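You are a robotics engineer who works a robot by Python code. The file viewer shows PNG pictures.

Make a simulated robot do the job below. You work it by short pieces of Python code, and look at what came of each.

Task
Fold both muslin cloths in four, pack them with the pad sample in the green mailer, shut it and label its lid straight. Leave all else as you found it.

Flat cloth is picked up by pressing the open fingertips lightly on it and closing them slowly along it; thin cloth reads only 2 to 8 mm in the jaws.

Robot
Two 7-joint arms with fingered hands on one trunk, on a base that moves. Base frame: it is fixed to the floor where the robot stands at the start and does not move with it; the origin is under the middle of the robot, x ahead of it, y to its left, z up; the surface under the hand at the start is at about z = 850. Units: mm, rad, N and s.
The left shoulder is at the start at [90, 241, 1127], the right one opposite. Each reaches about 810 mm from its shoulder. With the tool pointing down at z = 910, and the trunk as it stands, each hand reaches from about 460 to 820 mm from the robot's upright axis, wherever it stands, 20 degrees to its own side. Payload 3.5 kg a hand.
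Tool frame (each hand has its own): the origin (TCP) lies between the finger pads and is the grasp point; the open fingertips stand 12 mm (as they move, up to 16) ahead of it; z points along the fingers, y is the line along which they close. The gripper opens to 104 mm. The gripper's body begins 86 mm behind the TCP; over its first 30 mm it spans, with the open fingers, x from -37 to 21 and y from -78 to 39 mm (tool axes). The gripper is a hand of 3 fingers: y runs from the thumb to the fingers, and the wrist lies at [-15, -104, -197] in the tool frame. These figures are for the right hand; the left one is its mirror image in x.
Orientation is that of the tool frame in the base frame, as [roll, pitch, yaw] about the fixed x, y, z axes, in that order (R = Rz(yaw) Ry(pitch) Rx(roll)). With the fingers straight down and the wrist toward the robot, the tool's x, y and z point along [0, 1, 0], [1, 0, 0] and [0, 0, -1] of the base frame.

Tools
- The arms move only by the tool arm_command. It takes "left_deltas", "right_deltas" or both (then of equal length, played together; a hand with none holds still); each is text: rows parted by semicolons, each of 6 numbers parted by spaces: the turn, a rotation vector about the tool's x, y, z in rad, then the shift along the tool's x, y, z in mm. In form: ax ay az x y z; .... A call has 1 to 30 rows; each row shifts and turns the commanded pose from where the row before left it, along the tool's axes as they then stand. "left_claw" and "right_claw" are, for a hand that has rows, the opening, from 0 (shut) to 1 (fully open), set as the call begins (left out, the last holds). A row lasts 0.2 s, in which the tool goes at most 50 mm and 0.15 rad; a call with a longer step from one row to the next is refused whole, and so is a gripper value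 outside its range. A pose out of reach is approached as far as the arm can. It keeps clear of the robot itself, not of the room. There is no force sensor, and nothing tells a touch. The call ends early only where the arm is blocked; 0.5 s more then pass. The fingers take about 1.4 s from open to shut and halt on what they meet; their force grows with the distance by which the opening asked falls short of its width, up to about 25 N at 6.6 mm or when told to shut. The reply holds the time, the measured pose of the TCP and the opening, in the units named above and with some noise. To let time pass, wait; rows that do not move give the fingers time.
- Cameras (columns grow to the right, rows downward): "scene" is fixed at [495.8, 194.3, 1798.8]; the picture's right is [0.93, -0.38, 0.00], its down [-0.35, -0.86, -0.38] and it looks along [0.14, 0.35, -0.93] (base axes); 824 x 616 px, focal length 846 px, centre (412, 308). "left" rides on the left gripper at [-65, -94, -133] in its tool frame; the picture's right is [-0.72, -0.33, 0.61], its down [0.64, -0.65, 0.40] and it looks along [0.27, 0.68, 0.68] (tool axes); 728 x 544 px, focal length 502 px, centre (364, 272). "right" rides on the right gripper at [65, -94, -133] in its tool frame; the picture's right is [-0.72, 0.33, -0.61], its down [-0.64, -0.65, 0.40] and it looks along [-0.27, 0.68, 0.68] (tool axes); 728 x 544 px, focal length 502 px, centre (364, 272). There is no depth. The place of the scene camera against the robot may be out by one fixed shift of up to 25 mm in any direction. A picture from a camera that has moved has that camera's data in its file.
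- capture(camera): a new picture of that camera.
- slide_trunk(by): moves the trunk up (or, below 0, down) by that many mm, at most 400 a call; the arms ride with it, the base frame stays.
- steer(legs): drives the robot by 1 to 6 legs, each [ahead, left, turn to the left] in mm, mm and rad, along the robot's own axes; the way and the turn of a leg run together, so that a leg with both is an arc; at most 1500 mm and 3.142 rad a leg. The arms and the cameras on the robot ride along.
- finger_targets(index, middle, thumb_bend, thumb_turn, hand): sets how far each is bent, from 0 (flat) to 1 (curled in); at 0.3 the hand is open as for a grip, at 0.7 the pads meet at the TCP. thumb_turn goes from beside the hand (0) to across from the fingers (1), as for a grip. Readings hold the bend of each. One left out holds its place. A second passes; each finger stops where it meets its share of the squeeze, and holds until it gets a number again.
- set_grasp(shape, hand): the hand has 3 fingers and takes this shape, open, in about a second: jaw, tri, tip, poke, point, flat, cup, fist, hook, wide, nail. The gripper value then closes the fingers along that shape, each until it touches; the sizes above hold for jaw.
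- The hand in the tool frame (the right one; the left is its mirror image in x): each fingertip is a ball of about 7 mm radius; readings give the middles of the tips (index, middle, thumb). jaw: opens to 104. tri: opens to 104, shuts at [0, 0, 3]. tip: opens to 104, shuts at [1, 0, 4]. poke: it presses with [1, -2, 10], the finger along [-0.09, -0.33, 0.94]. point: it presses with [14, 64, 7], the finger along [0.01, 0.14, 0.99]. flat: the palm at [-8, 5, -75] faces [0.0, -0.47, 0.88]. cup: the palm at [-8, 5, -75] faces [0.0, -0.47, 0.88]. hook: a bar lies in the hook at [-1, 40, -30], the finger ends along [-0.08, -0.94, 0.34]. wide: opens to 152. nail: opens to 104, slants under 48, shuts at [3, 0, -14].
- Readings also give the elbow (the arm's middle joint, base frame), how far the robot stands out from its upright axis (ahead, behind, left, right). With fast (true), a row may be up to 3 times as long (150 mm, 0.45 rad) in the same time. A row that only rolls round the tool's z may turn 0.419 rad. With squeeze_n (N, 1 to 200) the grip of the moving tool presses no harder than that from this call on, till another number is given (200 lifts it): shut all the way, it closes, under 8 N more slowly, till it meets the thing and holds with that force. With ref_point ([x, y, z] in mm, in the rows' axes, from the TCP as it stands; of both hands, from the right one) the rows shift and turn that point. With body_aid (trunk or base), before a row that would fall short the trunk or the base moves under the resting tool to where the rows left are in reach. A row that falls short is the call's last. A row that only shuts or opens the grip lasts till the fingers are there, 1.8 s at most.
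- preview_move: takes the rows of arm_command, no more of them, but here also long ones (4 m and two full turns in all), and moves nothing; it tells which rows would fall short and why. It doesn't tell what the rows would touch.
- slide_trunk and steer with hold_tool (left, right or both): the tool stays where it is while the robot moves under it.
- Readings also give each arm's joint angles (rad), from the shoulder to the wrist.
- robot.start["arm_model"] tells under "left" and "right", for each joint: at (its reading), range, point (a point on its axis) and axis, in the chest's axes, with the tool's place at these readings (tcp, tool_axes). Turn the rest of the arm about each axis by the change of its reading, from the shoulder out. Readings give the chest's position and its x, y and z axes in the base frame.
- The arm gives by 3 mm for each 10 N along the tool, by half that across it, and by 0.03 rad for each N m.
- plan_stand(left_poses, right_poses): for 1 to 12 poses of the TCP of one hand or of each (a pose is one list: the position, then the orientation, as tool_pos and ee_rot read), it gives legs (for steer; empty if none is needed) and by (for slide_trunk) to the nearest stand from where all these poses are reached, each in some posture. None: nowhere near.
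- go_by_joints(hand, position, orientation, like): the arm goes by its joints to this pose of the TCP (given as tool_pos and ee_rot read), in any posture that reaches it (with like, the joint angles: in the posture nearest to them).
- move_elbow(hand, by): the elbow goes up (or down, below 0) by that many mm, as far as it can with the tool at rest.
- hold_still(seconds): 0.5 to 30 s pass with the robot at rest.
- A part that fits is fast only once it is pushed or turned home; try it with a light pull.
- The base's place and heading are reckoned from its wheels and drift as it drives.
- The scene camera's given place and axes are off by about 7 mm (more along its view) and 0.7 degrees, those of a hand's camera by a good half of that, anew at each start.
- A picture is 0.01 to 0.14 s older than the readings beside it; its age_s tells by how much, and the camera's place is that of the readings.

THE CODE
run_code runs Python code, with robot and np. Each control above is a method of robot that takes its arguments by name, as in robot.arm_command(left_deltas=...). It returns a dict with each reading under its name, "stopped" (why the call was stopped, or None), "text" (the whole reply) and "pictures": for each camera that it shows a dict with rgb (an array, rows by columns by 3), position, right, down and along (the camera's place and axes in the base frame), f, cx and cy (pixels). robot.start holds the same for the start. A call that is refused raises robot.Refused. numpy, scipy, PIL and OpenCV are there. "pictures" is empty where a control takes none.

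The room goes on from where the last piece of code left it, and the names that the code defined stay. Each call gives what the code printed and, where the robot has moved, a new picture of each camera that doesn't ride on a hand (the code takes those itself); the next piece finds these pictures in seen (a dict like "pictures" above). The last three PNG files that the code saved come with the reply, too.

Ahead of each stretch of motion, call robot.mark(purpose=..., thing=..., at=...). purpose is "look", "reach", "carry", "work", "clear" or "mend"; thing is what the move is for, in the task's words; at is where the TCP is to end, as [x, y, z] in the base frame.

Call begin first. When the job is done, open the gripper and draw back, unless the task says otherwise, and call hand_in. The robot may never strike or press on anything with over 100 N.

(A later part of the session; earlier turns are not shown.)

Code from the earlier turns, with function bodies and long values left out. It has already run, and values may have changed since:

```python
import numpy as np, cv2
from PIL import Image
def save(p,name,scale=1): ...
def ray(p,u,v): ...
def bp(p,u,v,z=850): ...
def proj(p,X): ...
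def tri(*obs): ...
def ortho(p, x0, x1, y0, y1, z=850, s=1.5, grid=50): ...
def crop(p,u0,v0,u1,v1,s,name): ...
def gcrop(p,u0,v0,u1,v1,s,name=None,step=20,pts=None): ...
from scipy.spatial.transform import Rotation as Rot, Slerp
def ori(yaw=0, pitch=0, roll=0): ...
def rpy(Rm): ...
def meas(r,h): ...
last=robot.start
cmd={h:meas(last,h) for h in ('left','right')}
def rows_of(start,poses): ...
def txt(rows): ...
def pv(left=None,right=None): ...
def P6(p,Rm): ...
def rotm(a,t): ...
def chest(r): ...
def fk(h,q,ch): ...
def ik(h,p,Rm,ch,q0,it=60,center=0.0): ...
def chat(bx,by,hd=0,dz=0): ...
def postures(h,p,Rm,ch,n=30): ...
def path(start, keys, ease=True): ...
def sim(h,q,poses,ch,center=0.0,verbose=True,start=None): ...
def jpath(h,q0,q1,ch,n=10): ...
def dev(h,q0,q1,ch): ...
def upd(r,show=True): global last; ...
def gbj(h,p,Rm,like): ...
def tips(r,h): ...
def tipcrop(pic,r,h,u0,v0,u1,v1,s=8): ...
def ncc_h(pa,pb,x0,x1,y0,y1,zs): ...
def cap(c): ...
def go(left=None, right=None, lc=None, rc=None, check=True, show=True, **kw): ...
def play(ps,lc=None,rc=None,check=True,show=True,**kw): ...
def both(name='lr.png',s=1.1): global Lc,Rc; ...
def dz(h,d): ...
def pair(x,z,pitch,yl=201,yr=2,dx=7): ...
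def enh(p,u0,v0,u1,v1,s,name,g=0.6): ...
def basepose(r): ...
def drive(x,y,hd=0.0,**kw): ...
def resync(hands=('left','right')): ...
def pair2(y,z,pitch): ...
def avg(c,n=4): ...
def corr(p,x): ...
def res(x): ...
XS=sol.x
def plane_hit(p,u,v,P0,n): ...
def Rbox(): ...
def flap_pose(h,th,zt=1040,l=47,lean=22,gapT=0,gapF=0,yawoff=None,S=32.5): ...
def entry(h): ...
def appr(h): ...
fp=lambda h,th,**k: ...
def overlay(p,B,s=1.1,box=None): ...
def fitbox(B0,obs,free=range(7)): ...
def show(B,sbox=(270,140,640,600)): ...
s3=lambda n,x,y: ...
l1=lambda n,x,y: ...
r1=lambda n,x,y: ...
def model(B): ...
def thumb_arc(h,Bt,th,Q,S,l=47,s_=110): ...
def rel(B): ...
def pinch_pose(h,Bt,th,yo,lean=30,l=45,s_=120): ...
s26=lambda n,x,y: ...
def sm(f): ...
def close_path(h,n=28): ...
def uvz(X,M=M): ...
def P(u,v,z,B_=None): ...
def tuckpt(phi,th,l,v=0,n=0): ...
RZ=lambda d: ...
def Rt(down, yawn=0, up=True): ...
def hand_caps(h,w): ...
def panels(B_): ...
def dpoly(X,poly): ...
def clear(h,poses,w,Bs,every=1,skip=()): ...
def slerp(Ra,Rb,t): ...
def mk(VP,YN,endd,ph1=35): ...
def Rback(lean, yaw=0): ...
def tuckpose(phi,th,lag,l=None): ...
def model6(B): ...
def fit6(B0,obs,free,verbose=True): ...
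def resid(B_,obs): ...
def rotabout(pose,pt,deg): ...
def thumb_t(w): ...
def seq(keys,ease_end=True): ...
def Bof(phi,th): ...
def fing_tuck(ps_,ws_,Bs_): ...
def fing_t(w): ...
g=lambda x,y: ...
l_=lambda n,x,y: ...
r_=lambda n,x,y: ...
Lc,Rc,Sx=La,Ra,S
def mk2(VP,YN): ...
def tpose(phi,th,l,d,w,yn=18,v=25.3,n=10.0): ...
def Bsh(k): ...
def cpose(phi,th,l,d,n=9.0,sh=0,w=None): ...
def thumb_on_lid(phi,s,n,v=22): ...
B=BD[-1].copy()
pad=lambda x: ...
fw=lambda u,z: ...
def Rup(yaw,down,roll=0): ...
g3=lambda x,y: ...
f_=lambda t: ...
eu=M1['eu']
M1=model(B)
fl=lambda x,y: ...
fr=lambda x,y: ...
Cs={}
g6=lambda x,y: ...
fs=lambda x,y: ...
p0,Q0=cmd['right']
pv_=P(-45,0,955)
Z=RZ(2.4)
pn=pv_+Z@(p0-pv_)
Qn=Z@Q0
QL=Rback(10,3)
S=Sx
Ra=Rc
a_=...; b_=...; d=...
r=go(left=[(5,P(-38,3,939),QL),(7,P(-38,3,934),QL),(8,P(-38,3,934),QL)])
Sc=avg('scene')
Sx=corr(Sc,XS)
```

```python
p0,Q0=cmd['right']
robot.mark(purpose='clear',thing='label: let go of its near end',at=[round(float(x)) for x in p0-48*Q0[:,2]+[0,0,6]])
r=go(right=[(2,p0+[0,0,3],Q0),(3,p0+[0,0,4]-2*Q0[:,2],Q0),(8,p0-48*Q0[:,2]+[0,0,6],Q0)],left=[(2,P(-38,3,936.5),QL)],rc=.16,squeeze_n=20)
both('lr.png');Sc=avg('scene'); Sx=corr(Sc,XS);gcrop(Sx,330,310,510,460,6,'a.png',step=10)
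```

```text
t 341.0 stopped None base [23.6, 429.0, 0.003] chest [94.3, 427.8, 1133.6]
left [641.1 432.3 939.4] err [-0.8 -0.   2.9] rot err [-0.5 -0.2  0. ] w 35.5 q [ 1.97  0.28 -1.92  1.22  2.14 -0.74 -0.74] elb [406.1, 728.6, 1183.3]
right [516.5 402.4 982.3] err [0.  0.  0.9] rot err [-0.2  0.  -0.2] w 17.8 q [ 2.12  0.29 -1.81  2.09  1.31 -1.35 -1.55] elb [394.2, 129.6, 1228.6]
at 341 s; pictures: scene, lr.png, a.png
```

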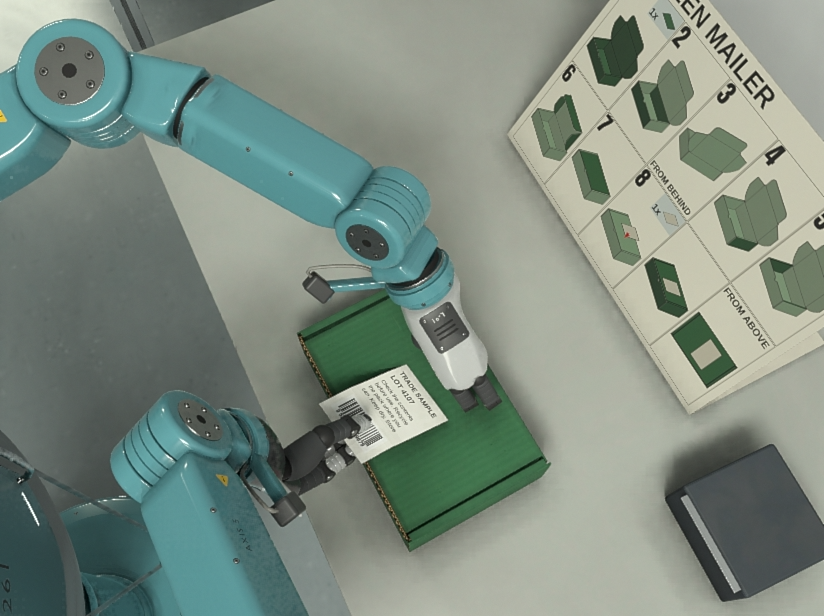

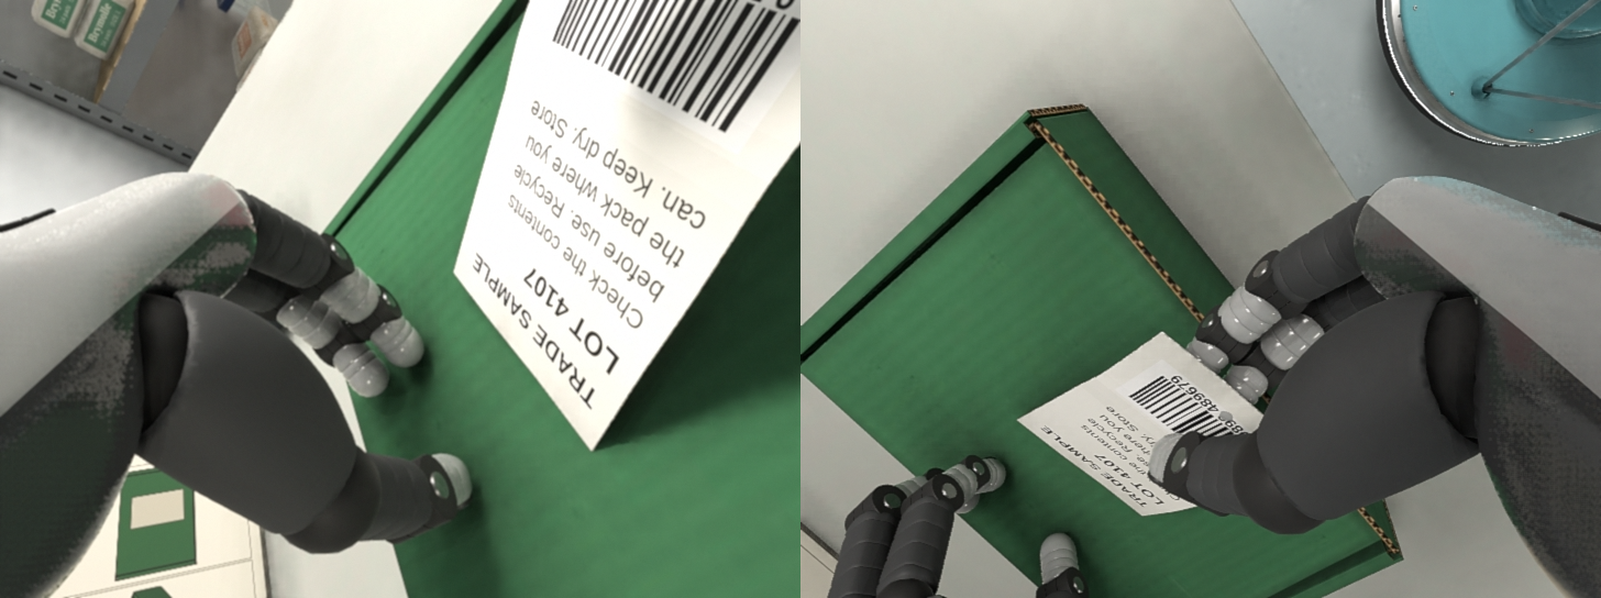

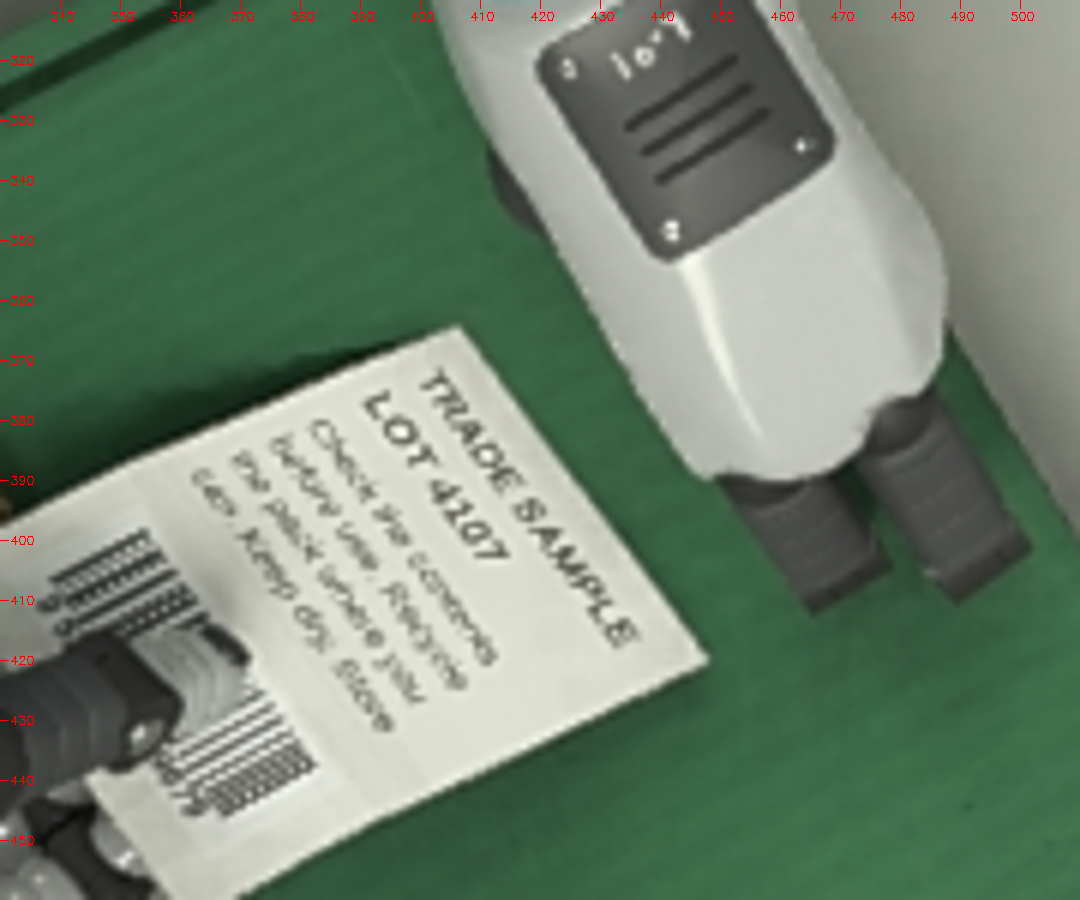

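```python
Sa=avg('scene',10);S=corr(Sa,XS);La=avg('left');Ra=avg('right')
gcrop(Sa,570,160,760,400,5,'a.png',step=20)
gcrop(Ra,180,230,480,500,4,'b.png',step=20,pts=list(tips(last,'right')))
for k,o in {'BL':[fl(593,449),(S,*g6(459,324))],'BR':[fl(454,272),(S,*g6(711,660))],'BRlr':[fl(454,272),fr(1017,420)],'BLlr':[fl(593,449),fr(1143,516)],'FR':[fr(1162,332),(S,361.5,465)]}.items():
    X,e=tri(*o);Cs[k]=X;print(k,uvz(X,M1),e)
print([uvz(t,M1) for t in tips(last,'right')],last['right_fingertips'])
```

```text
BL [-76.2  39.1 921.7] [0.4 0.4]
BR [-67.6 -37.5 926.4] [0.6 0.6]
BRlr [-70.1 -33.6 928.9] [1.9 1.9]
BLlr [-78.8  41.3 924.9] [1.8 1.8]
FR [-172.8  -43.   976.1] [3.5 3.5]
[array([-166.9,  -19.9,  967.5]), array([-170.5,   -3.5,  966.3]), array([-156.6,  -10.5,  995.4])] [[5.6, 14.6, 4.8], [-11.2, 15.1, 3.5], [-0.3, -16.0, 3.0]]
at 341 s; pictures: a.png, b.png
```

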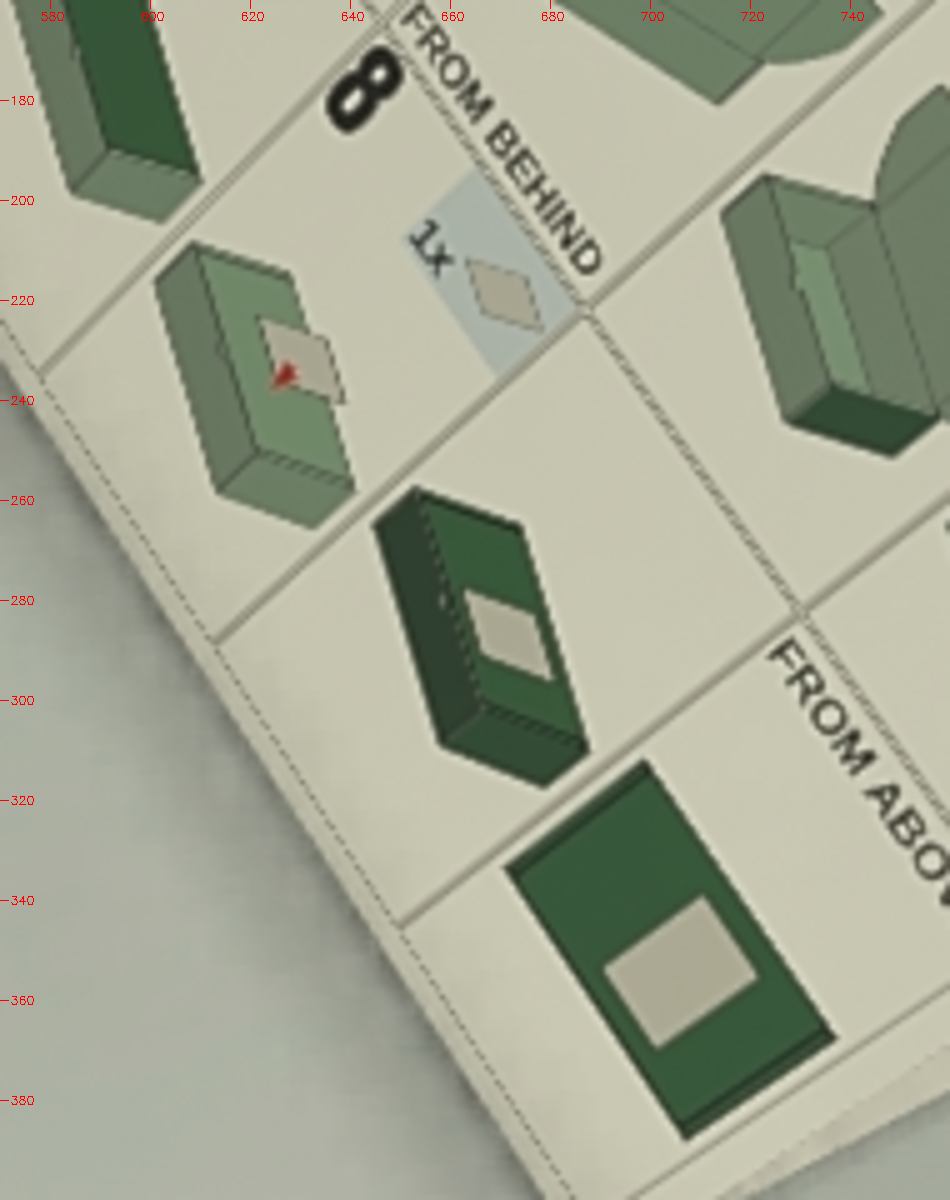

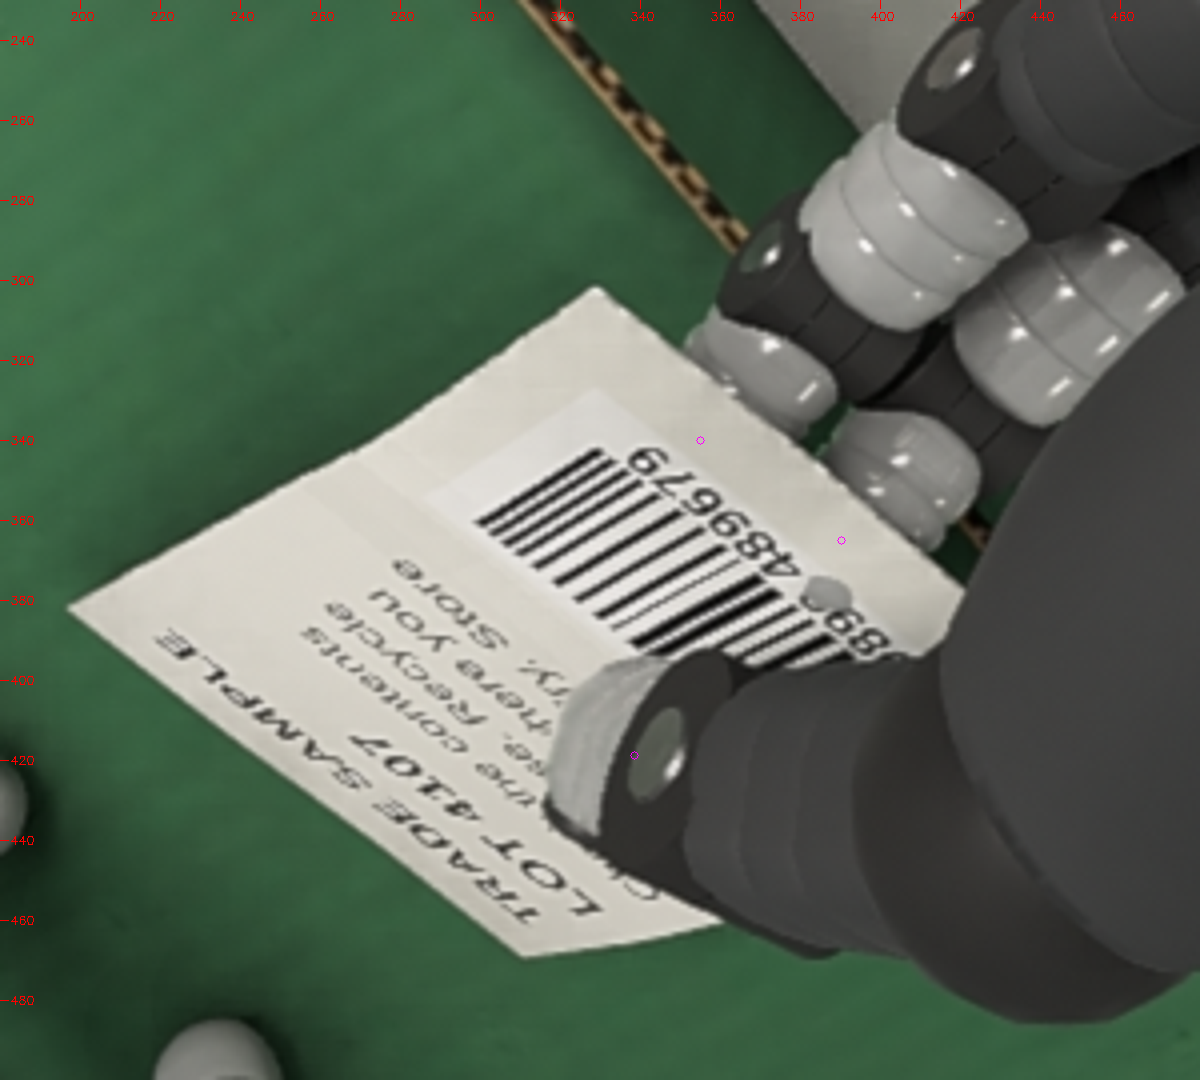

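```python
Hs=cv2.getPerspectiveTransform(np.float32([[507,868],[645,760],[836,1038],[686,1140]]),np.float32([[-164,127],[1,127],[1,-127],[-164,-127]]))
print(cv2.perspectiveTransform(np.float32([[[603,969],[703,895],[758,977],[657,1050]]]),Hs).round(1))
Sc=Sa;S=corr(Sa,XS)
obsS=[(S,'BRt',550.5,463.7),(S,'FRb',409.3,551),(S,'FLt',298,332.3)]
gcrop(S,285,315,345,375,8,'a.png',step=10);gcrop(S,390,440,570,560,5,'b.png',step=10)
QL=Rback(6,0)
for pL in [P(-45,95,950),P(-45,85,912),P(-130,85,912)]:
    print(robot.preview_move(left_deltas=txt(rows_of(cmd['left'],[(pL,QL)])))['text'].split('\n')[0])
```

```text
[[[-140.3   16.7]
  [ -24.8   16.9]
  [ -25.5  -57.5]
  [-140.1  -58.4]]]
every row is in reach
every row is in reach
every row is in reach
at 341 s; pictures: scene, a.png, b.png
```

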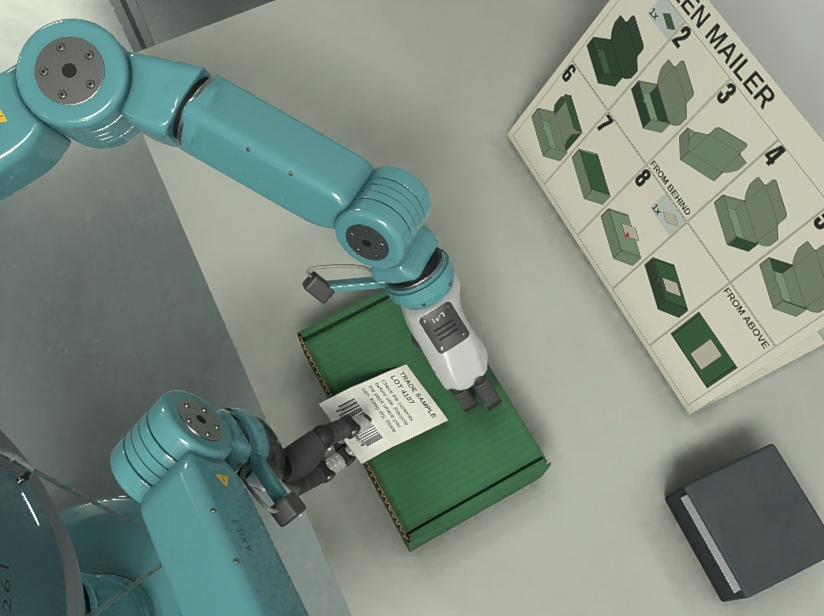

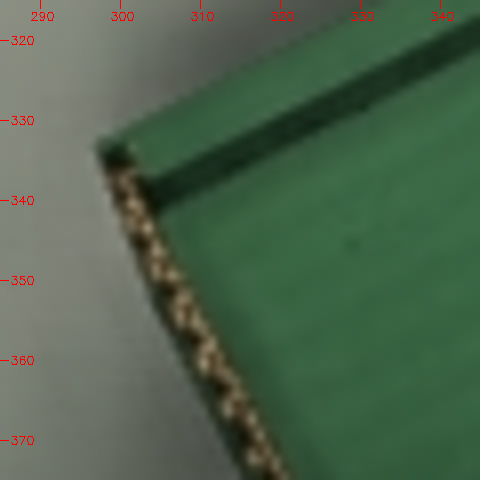

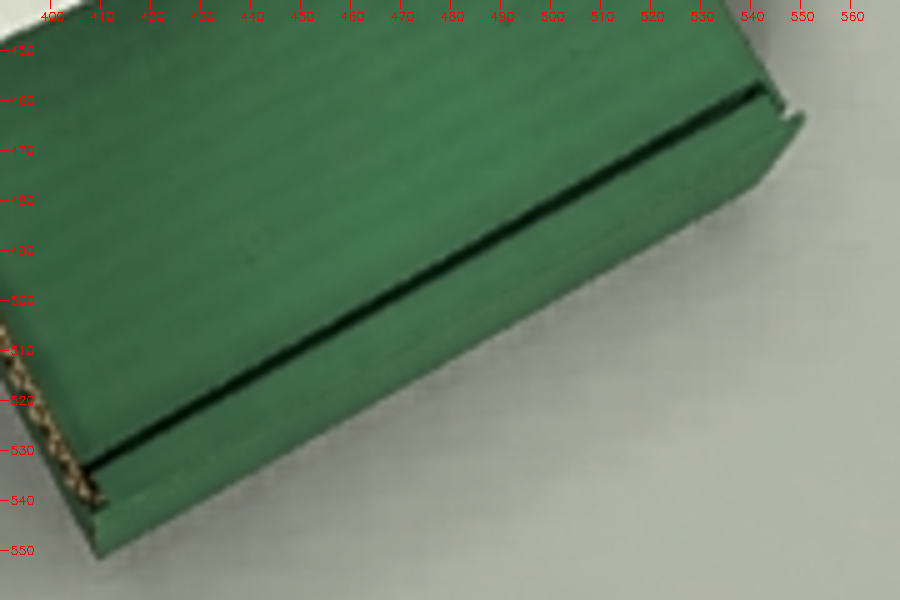

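```python
B[0]=679.2;M1=model(B)
pL0,QL0=cmd['left'];p0,Q0=cmd['right']
QL=Rback(6,0)
keysL=[(3,pL0+[0,3,22],QL0),(9,P(-45,88,960),QL)]
Qn=Rot.from_rotvec(-Q0[:,1]*np.radians(-7.3)).as_matrix()@Q0
keysR=[(2,p0+[0,0,3],Q0),(4,p0+[2,0,7],slerp(Q0,Qn,.2)),(10,P(-118.5,-21,987),Qn)]
robot.mark(purpose='mend',thing='label: bring it back over its place on the lid',at=[round(float(x)) for x in keysR[-1][1]])
r=go(left=keysL,right=keysR)
r=robot.set_grasp(shape='flat',hand='left');upd(r,True)
both('lr.png');Sc=avg('scene'); Sx=corr(Sc,XS);gcrop(Sx,330,330,510,480,6,'a.png',step=10);print(r['left_fingertips'],[uvz(t,M1) for t in tips(last,'left')])
```

```text
t 343.6 stopped None base [23.6, 429.0, 0.003] chest [94.3, 427.3, 1133.9]
left [623.9 516.3 960.7] err [-0.9  0.3  0.7] rot err [ 0.  -0.   0.2] w 35.0 q [ 2.01  0.5  -1.89  1.31  2.25 -0.91 -0.91] elb [385.6, 791.3, 1187.6]
right [564.4 398.8 989.4] err [ 0.7 -0.8  2.4] rot err [ 0.1 -0.1  0.1] w 16.1 q [ 2.13  0.22 -1.84  1.88  1.35 -1.38 -1.61] elb [397.2, 147.1, 1229.7]
t 344.5 stopped None base [23.6, 429.0, 0.003] chest [94.2, 427.3, 1133.9]
left [623.8 516.2 960.8] err [-1.   0.2  0.8] rot err [ 0.  -0.   0.2] w 96.1 q [ 2.01  0.5  -1.89  1.31  2.25 -0.91 -0.9 ] elb [385.6, 791.3, 1187.6]
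right [564.1 398.7 989.4] err [ 0.4 -0.9  2.4] rot err [ 0.1 -0.1  0.1] w 16.6 q [ 2.13  0.22 -1.84  1.89  1.35 -1.38 -1.61] elb [397.2, 147.1, 1229.7]
[[-12.2, 94.2, -22.0], [11.5, 103.6, -16.6], [-47.9, 53.8, -46.1]] [array([-60. ,  -6. , 981.3]), array([-35.9, -15.3, 978.5]), array([ -98.2,   34.2, 1001.6])]
at 344 s; pictures: scene, lr.png, a.png
```

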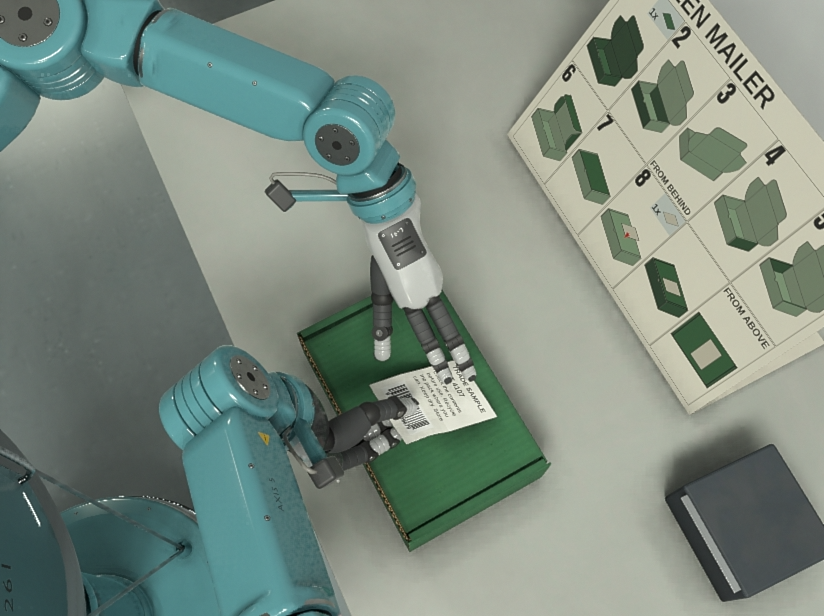

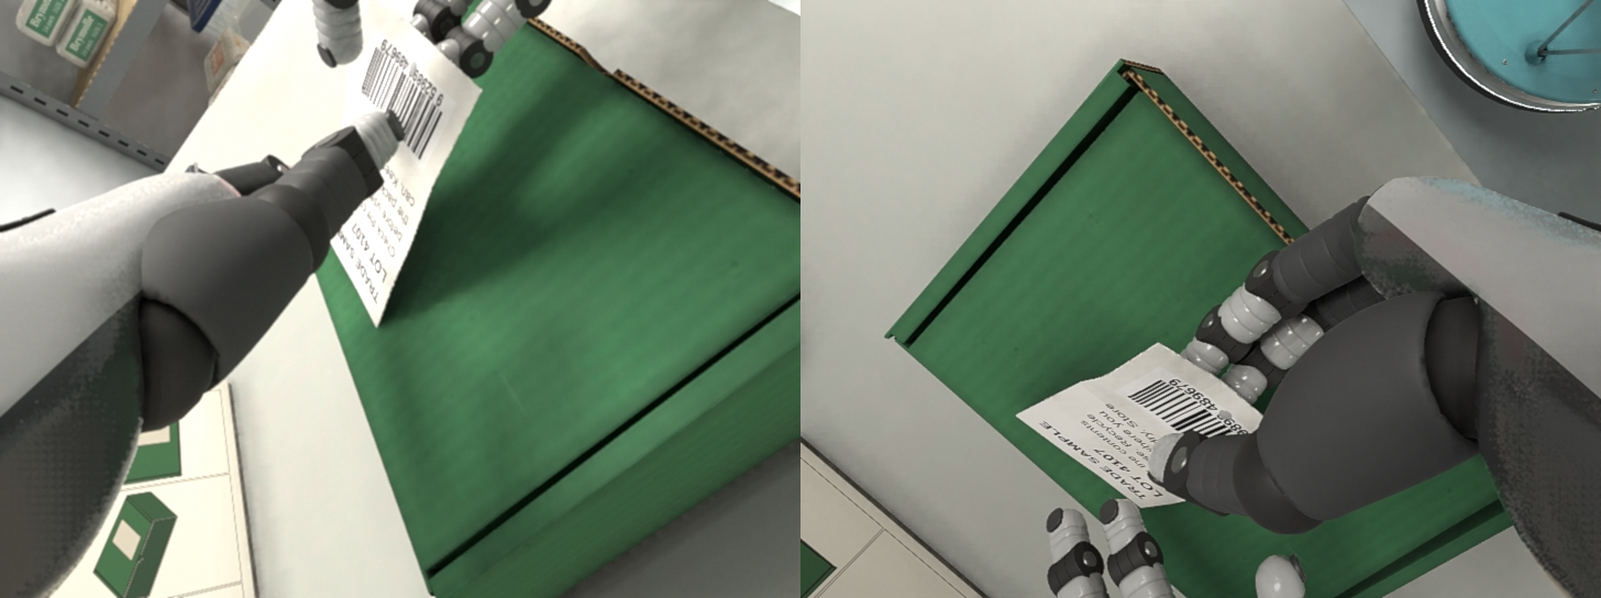

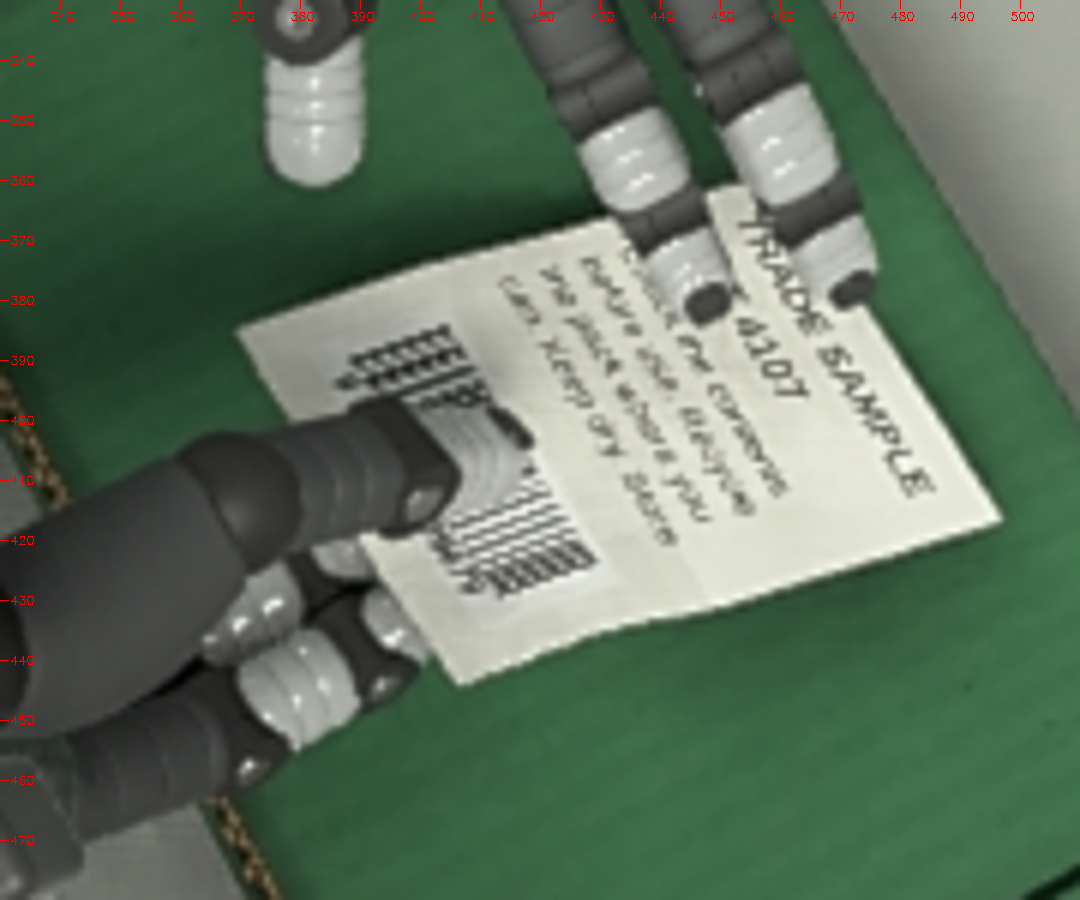

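```python
both('lr.png')
print(cmd['right'][0], uvz(cmd['right'][0],M1))
print(last['text'][:1500])
```

```text
[563.72 399.62 987.  ] [-118.5  -21.   987. ]
time_s: 344.5
left_tool_pos: [623.8, 516.2, 960.8]
left_ee_rot: [-3.141, -0.105, 0.114]
left_gripper_width: 96.1
left_shape: flat
left_bend: [0.02, 0.03, 0.32, 0.11]
left_fingertips: [[-12.2, 94.2, -22.0], [11.5, 103.6, -16.6], [-47.9, 53.8, -46.1]]
left_joint angles: [2.007, 0.496, -1.888, 1.306, 2.251, -0.908, -0.904]
left_elbow: [385.6, 791.3, 1187.6]
right_tool_pos: [564.1, 398.7, 989.4]
right_ee_rot: [-1.997, -0.126, -1.443]
right_gripper_width: 16.6
right_shape: jaw
right_bend: [0.64, 0.63, 0.64, 1.0]
right_fingertips: [[5.6, 14.6, 4.8], [-12.0, 16.7, 4.2], [-0.3, -16.0, 3.0]]
right_joint angles: [2.135, 0.223, -1.843, 1.885, 1.347, -1.379, -1.606]
right_elbow: [397.2, 147.1, 1229.7]
trunk travel left (down, up): [-229.0, 525.0]
robot x, y, heading: [23.6, 429.0, 0.003]
stands out: [641.0, 240.0, 434.0, 339.0]
chest position: [94.2, 427.3, 1133.9]
chest axes: [[0.9812, 0.0005, -0.1932], [-0.0005, 1.0, 0.0], [0.1932, 0.0001, 0.9812]]
at 344 s; pictures: lr.png
```

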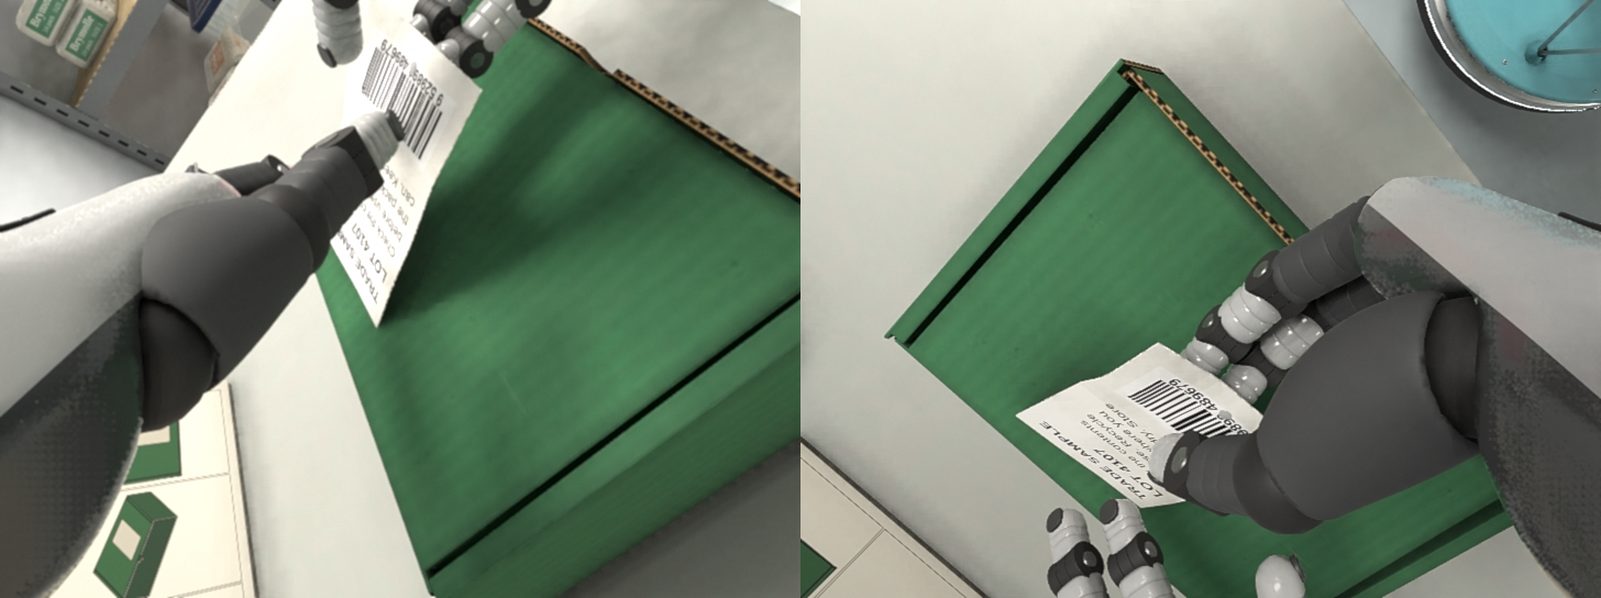

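```python
Sc=avg('scene');Sx=corr(Sc,XS);S=Sx
La=avg('left');Ra=avg('right')
gcrop(Sx,300,270,560,500,6,'a.png');
im=Image.fromarray(np.hstack([La['rgb'],Ra['rgb']]));im.resize((int(im.width*1.1),int(im.height*1.1)),Image.LANCZOS).save('lr.png')
Image.fromarray(Sx['rgb']).save('s.png')
```

```text
at 344 s; pictures: a.png, lr.png, s.png
```

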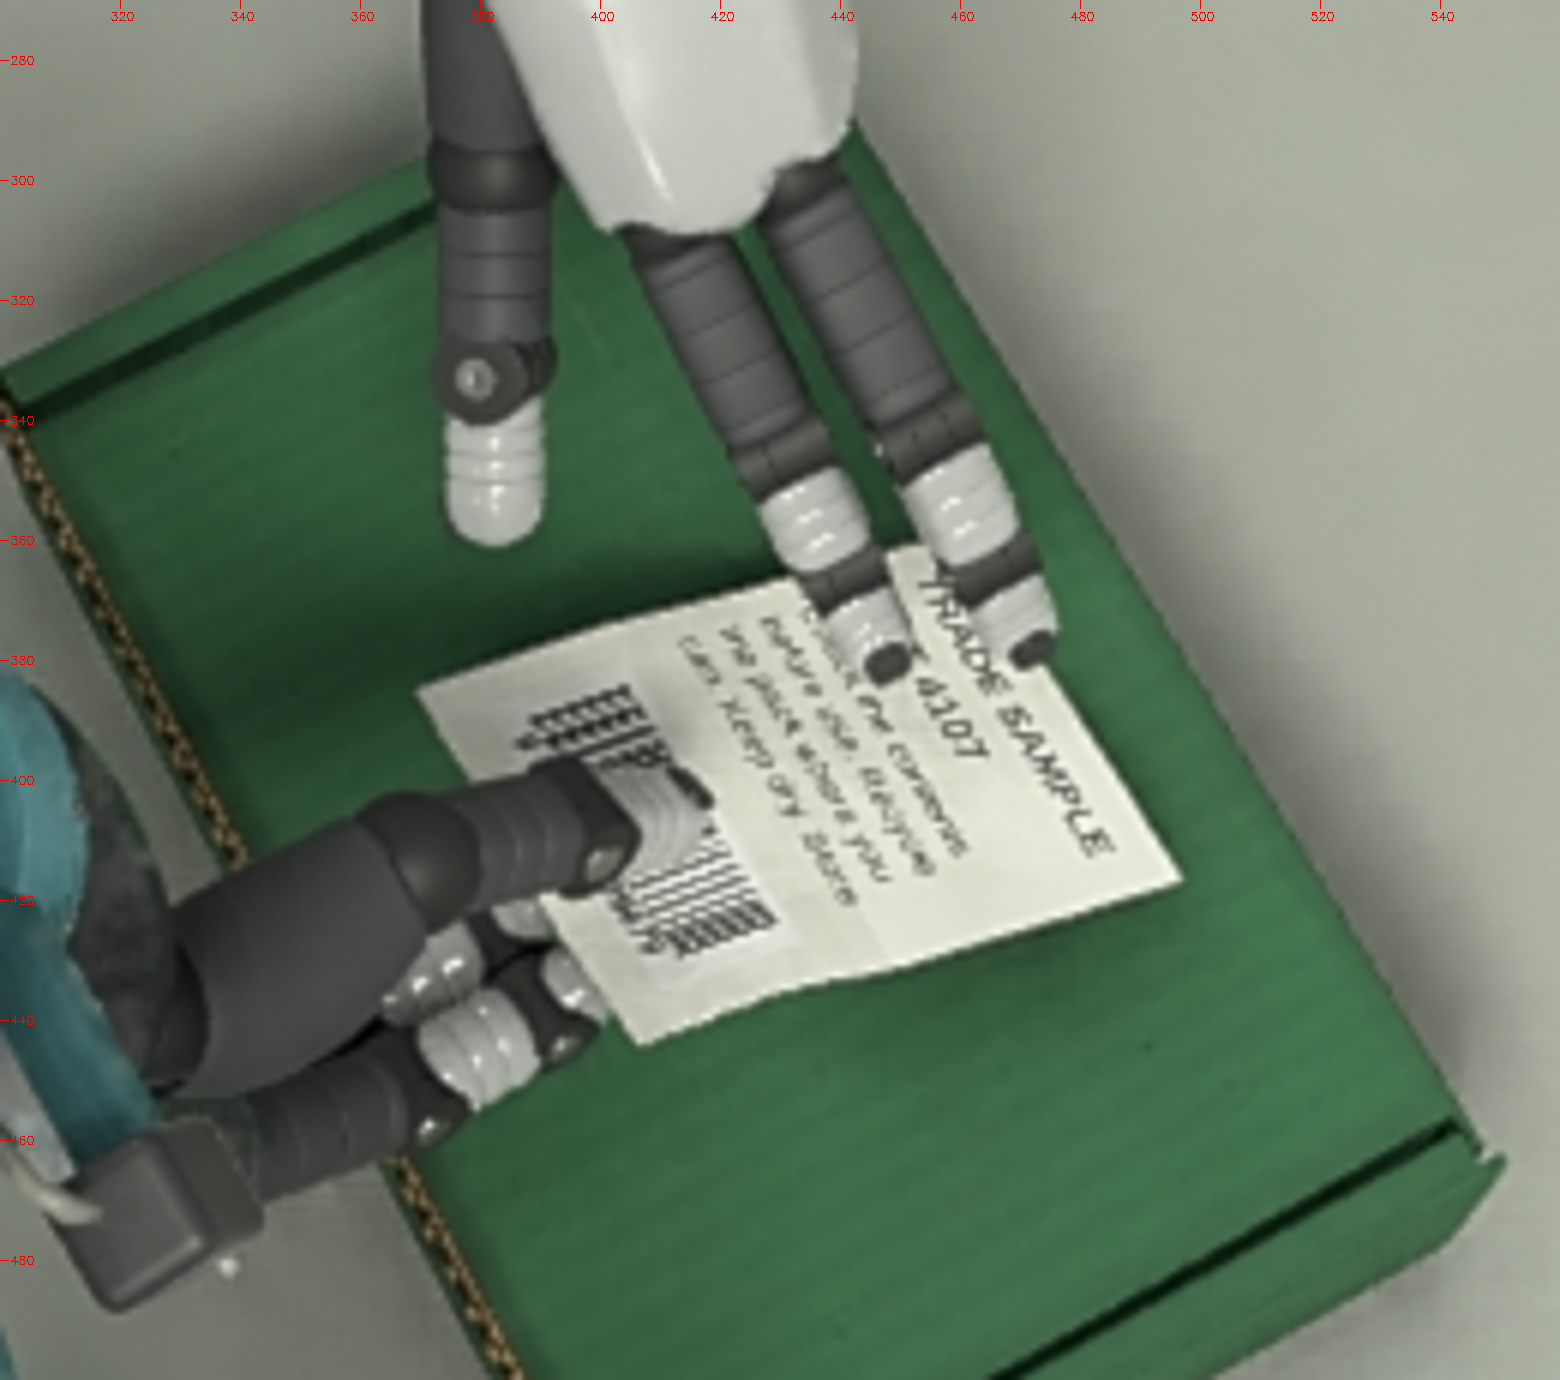

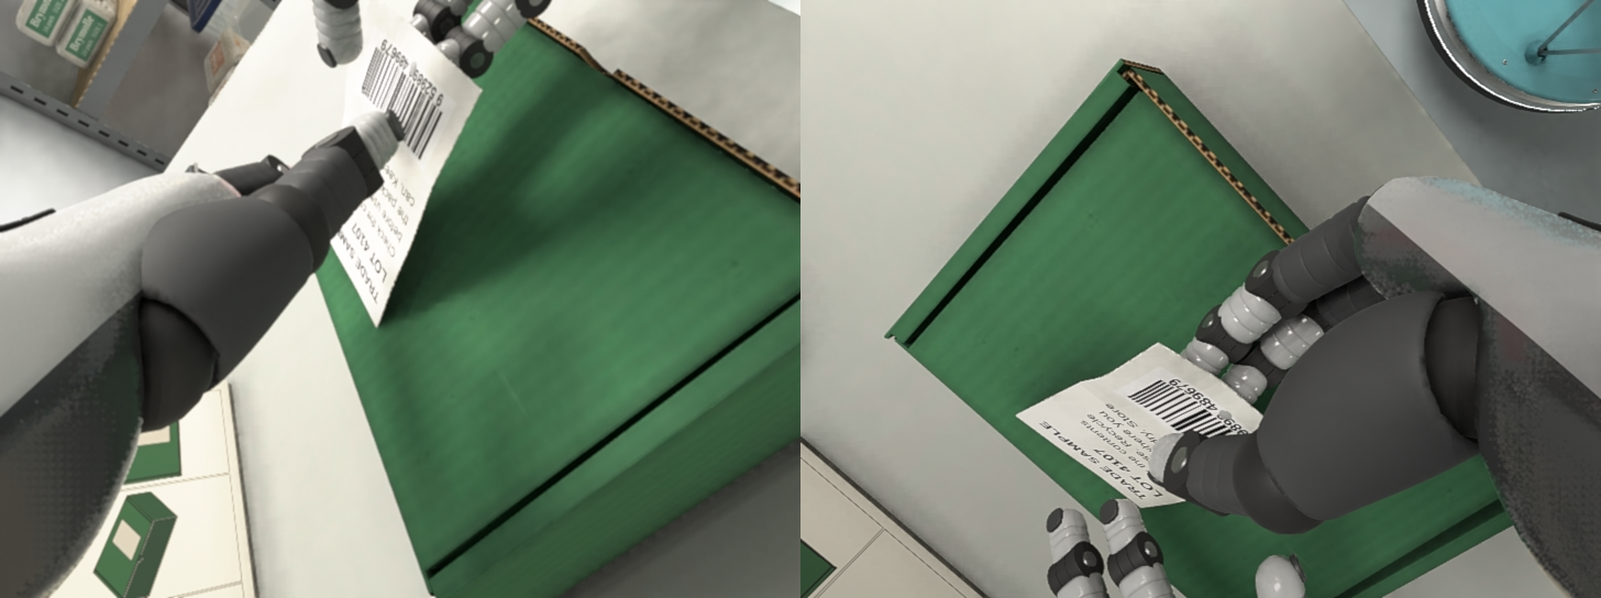

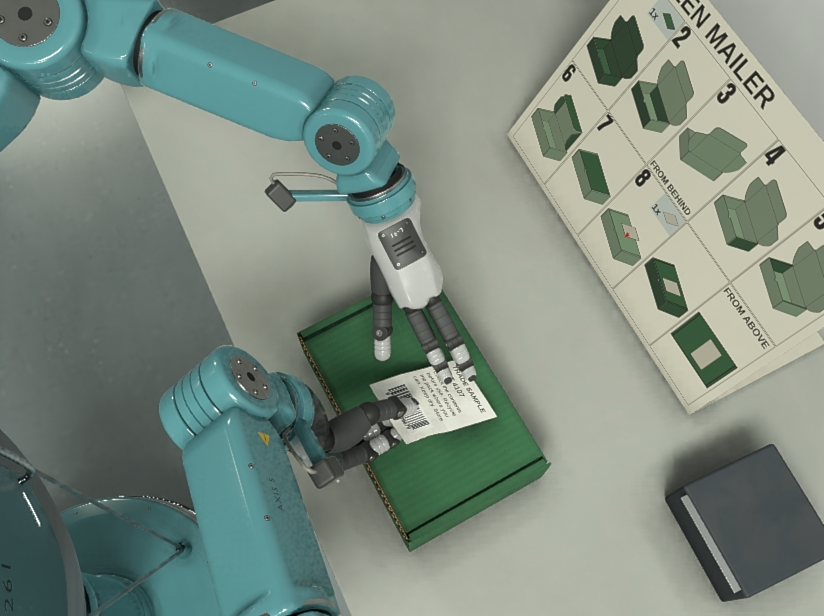

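```python
g6=lambda x,y:(300+x/6,270+y/6);fs=lambda x,y:(S,*g6(x,y))
def T(n,*o):
    X,e=tri(*o);print(n,uvz(X,M1),e);return X
BR=T('BR',fs(1183,880),fr(1016,415))
FR=T('FR',fs(642,1047),fr(1158,342))
FL=T('FL',fs(416,691),fl(482,90))
BL=T('BL',fl(378,326),fr(1146,507))
# box corners
for n,o in (('lid hinge right',(fs(1455,1121),fr(907,347))),('lid front right',((S,407,539),fr(1136,88)))):
    T(n,*o)
for z in (923,926,930,935):
    print(z,'BR',uvz(bp(*fs(1183,880),z=z),M1),'far edge',uvz(bp(*fs(1048,668),z=z),M1),'BL',uvz(bp(*fl(378,326),z=z),M1), 'BLr',uvz(bp(*fr(1146,507),z=z),M1),'BRr',uvz(bp(*fr(1016,415),z=z),M1))
print('hinge',[uvz(bp(*fs(*q),z=926),M1) for q in ((856,125),(1100,535),(1468,1118))])
print('hinge L cam',[uvz(bp(*fl(*q),z=926),M1) for q in ((314,275),(428,572))])
print('hinge R cam',[uvz(bp(*fr(*q),z=926),M1) for q in ((905,348),(1094,507))])
print('right slot',[uvz(bp(*fs(*q),z=926),M1) for q in ((1450,1120),(1000,1373))])
print('left slot',[uvz(bp(*fs(*q),z=926),M1) for q in ((35,423),(432,218))])
print('tips R',[uvz(t,M1) for t in tips(last,'right')])
```

```text
BR [-20.6 -57.5 927.6] [1.9 1.9]
FR [-123.4  -47.6  978.6] [2.9 2.9]
FL [-127.1   22.   972.7] [0.4 0.4]
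BL [-28.2  19.1 928. ] [1.9 1.9]
lid hinge right [   1.5 -115.6  916.5] [1.4 1.4]
lid front right [-159.6 -118.9  890.9] [1.7 1.7]
923 BR [-20.  -58.5 923. ] far edge [-21.2 -13.6 923. ] BL [-22.9  12.7 923. ] BLr [-26.6  21.  923. ] BRr [-16.  -55.3 923. ]
926 BR [-20.7 -59.  926. ] far edge [-21.9 -14.3 926. ] BL [-24.8  15.8 926. ] BLr [-29.   19.7 926. ] BRr [-18.6 -55.5 926. ]
930 BR [-21.6 -59.8 930. ] far edge [-22.8 -15.2 930. ] BL [-27.3  19.9 930. ] BLr [-32.3  18.  930. ] BRr [-22.  -55.8 930. ]
935 BR [-22.7 -60.7 935. ] far edge [-23.9 -16.4 935. ] BL [-30.4  25.1 935. ] BLr [-36.3  15.8 935. ] BRr [-26.4 -56.1 935. ]
hinge [array([ -0.1,  93.6, 926. ]), array([ -1.1,   2.8, 926. ]), array([   0.8, -118.5,  926. ])]
hinge L cam [array([  0.1, -48.2, 926. ]), array([ -4.3, 117. , 926. ])]
hinge R cam [array([  -5.2, -112.8,  926. ]), array([ -8.3,   3.4, 926. ])]
right slot [array([  -2.1, -117.4,  926. ]), array([ -91.5, -117.5,  926. ])]
left slot [array([-159.6,  113.4,  926. ]), array([-77.9, 114.7, 926. ])]
tips R [array([-119.8,  -29.5,  974.9]), array([-121.5,  -12.2,  971.1]), array([-108.9,  -19.8, 1002.6])]
at 344 s; pictures: none, as the robot has not moved
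```

```python
for n,q,z in (('FR',(642,1047),978),('FL',(416,691),973),('BR',(1183,880),934),('Rmid',(893,971),955),('Rk',(780,994),965),('Lk',(620,621),957),('Lmid',(790,578),942),('L3',(900,547),933)):
    print(n,uvz(bp(*fs(*q),z=z),M1))
Q0=cmd['right'][1];print(Q0.round(3))
ax=np.cos(np.radians(25))*eu-np.sin(np.radians(25))*np.array([0,0,1.])
Q1=Rot.from_rotvec(ax*np.radians(4)).as_matrix()@Q0
for z in (966,963,960):
    print(z,clear('right',[(P(-130,-21,z),Q1)],17,B))
```

```text
FR [-123.7  -50.4  978. ]
FL [-127.5   21.9  973. ]
BR [-22.5 -60.5 934. ]
Rmid [-78.  -54.5 955. ]
Rk [-97.9 -50.9 965. ]
Lk [-89.2  20.9 957. ]
Lmid [-56.9  17.9 942. ]
L3 [-35.2  16.1 933. ]
[[ 0.12 -0.4   0.91]
 [-0.98 -0.17  0.06]
 [ 0.13 -0.9  -0.41]]
0 [-130.  -21.  966.] [(11, 'front', 'mid'), (15, 'lid', 'mid'), (15, 'tuck', 'mid')]
966 None
0 [-130.  -21.  963.] [(8, 'front', 'mid'), (12, 'lid', 'mid'), (12, 'tuck', 'mid')]
963 None
0 [-130.  -21.  960.] [(5, 'front', 'mid'), (9, 'lid', 'mid'), (9, 'tuck', 'mid')]
960 None
at 344 s; pictures: none, as the robot has not moved
```

```python
Q2=RZ(2.5)@Q1
p2=P(-130,-24,961)
robot.mark(purpose='carry',thing='label',at=p2.round(0).tolist())
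go(right=[(3,P(-124,-24,977),Q2),(7,p2,Q2)])
Sx=corr(avg('scene'),XS);S=Sx;La=avg('left');Ra=avg('right')
gcrop(Sx,300,270,560,500,6,'a.png');
im=Image.fromarray(np.hstack([La['rgb'],Ra['rgb']]));im.resize((int(im.width*1.1),int(im.height*1.1)),Image.LANCZOS).save('lr.png')
```

```text
t 346.3 stopped None base [23.6, 429.0, 0.003] chest [94.2, 427.3, 1133.9]
left [623.9 516.3 960.7] err [-0.9  0.3  0.7] rot err [ 0.  -0.   0.2] w 96.1 q [ 2.01  0.5  -1.89  1.31  2.25 -0.91 -0.91] elb [385.6, 791.3, 1187.6]
right [553.5 393.8 961.3] err [ 0.9 -1.6  0.3] rot err [-0.2 -0.2 -0.3] w 16.7 q [ 2.08  0.27 -1.86  1.97  1.26 -1.33 -1.53] elb [400.0, 131.4, 1216.3]
at 346 s; pictures: scene, a.png, lr.png
```

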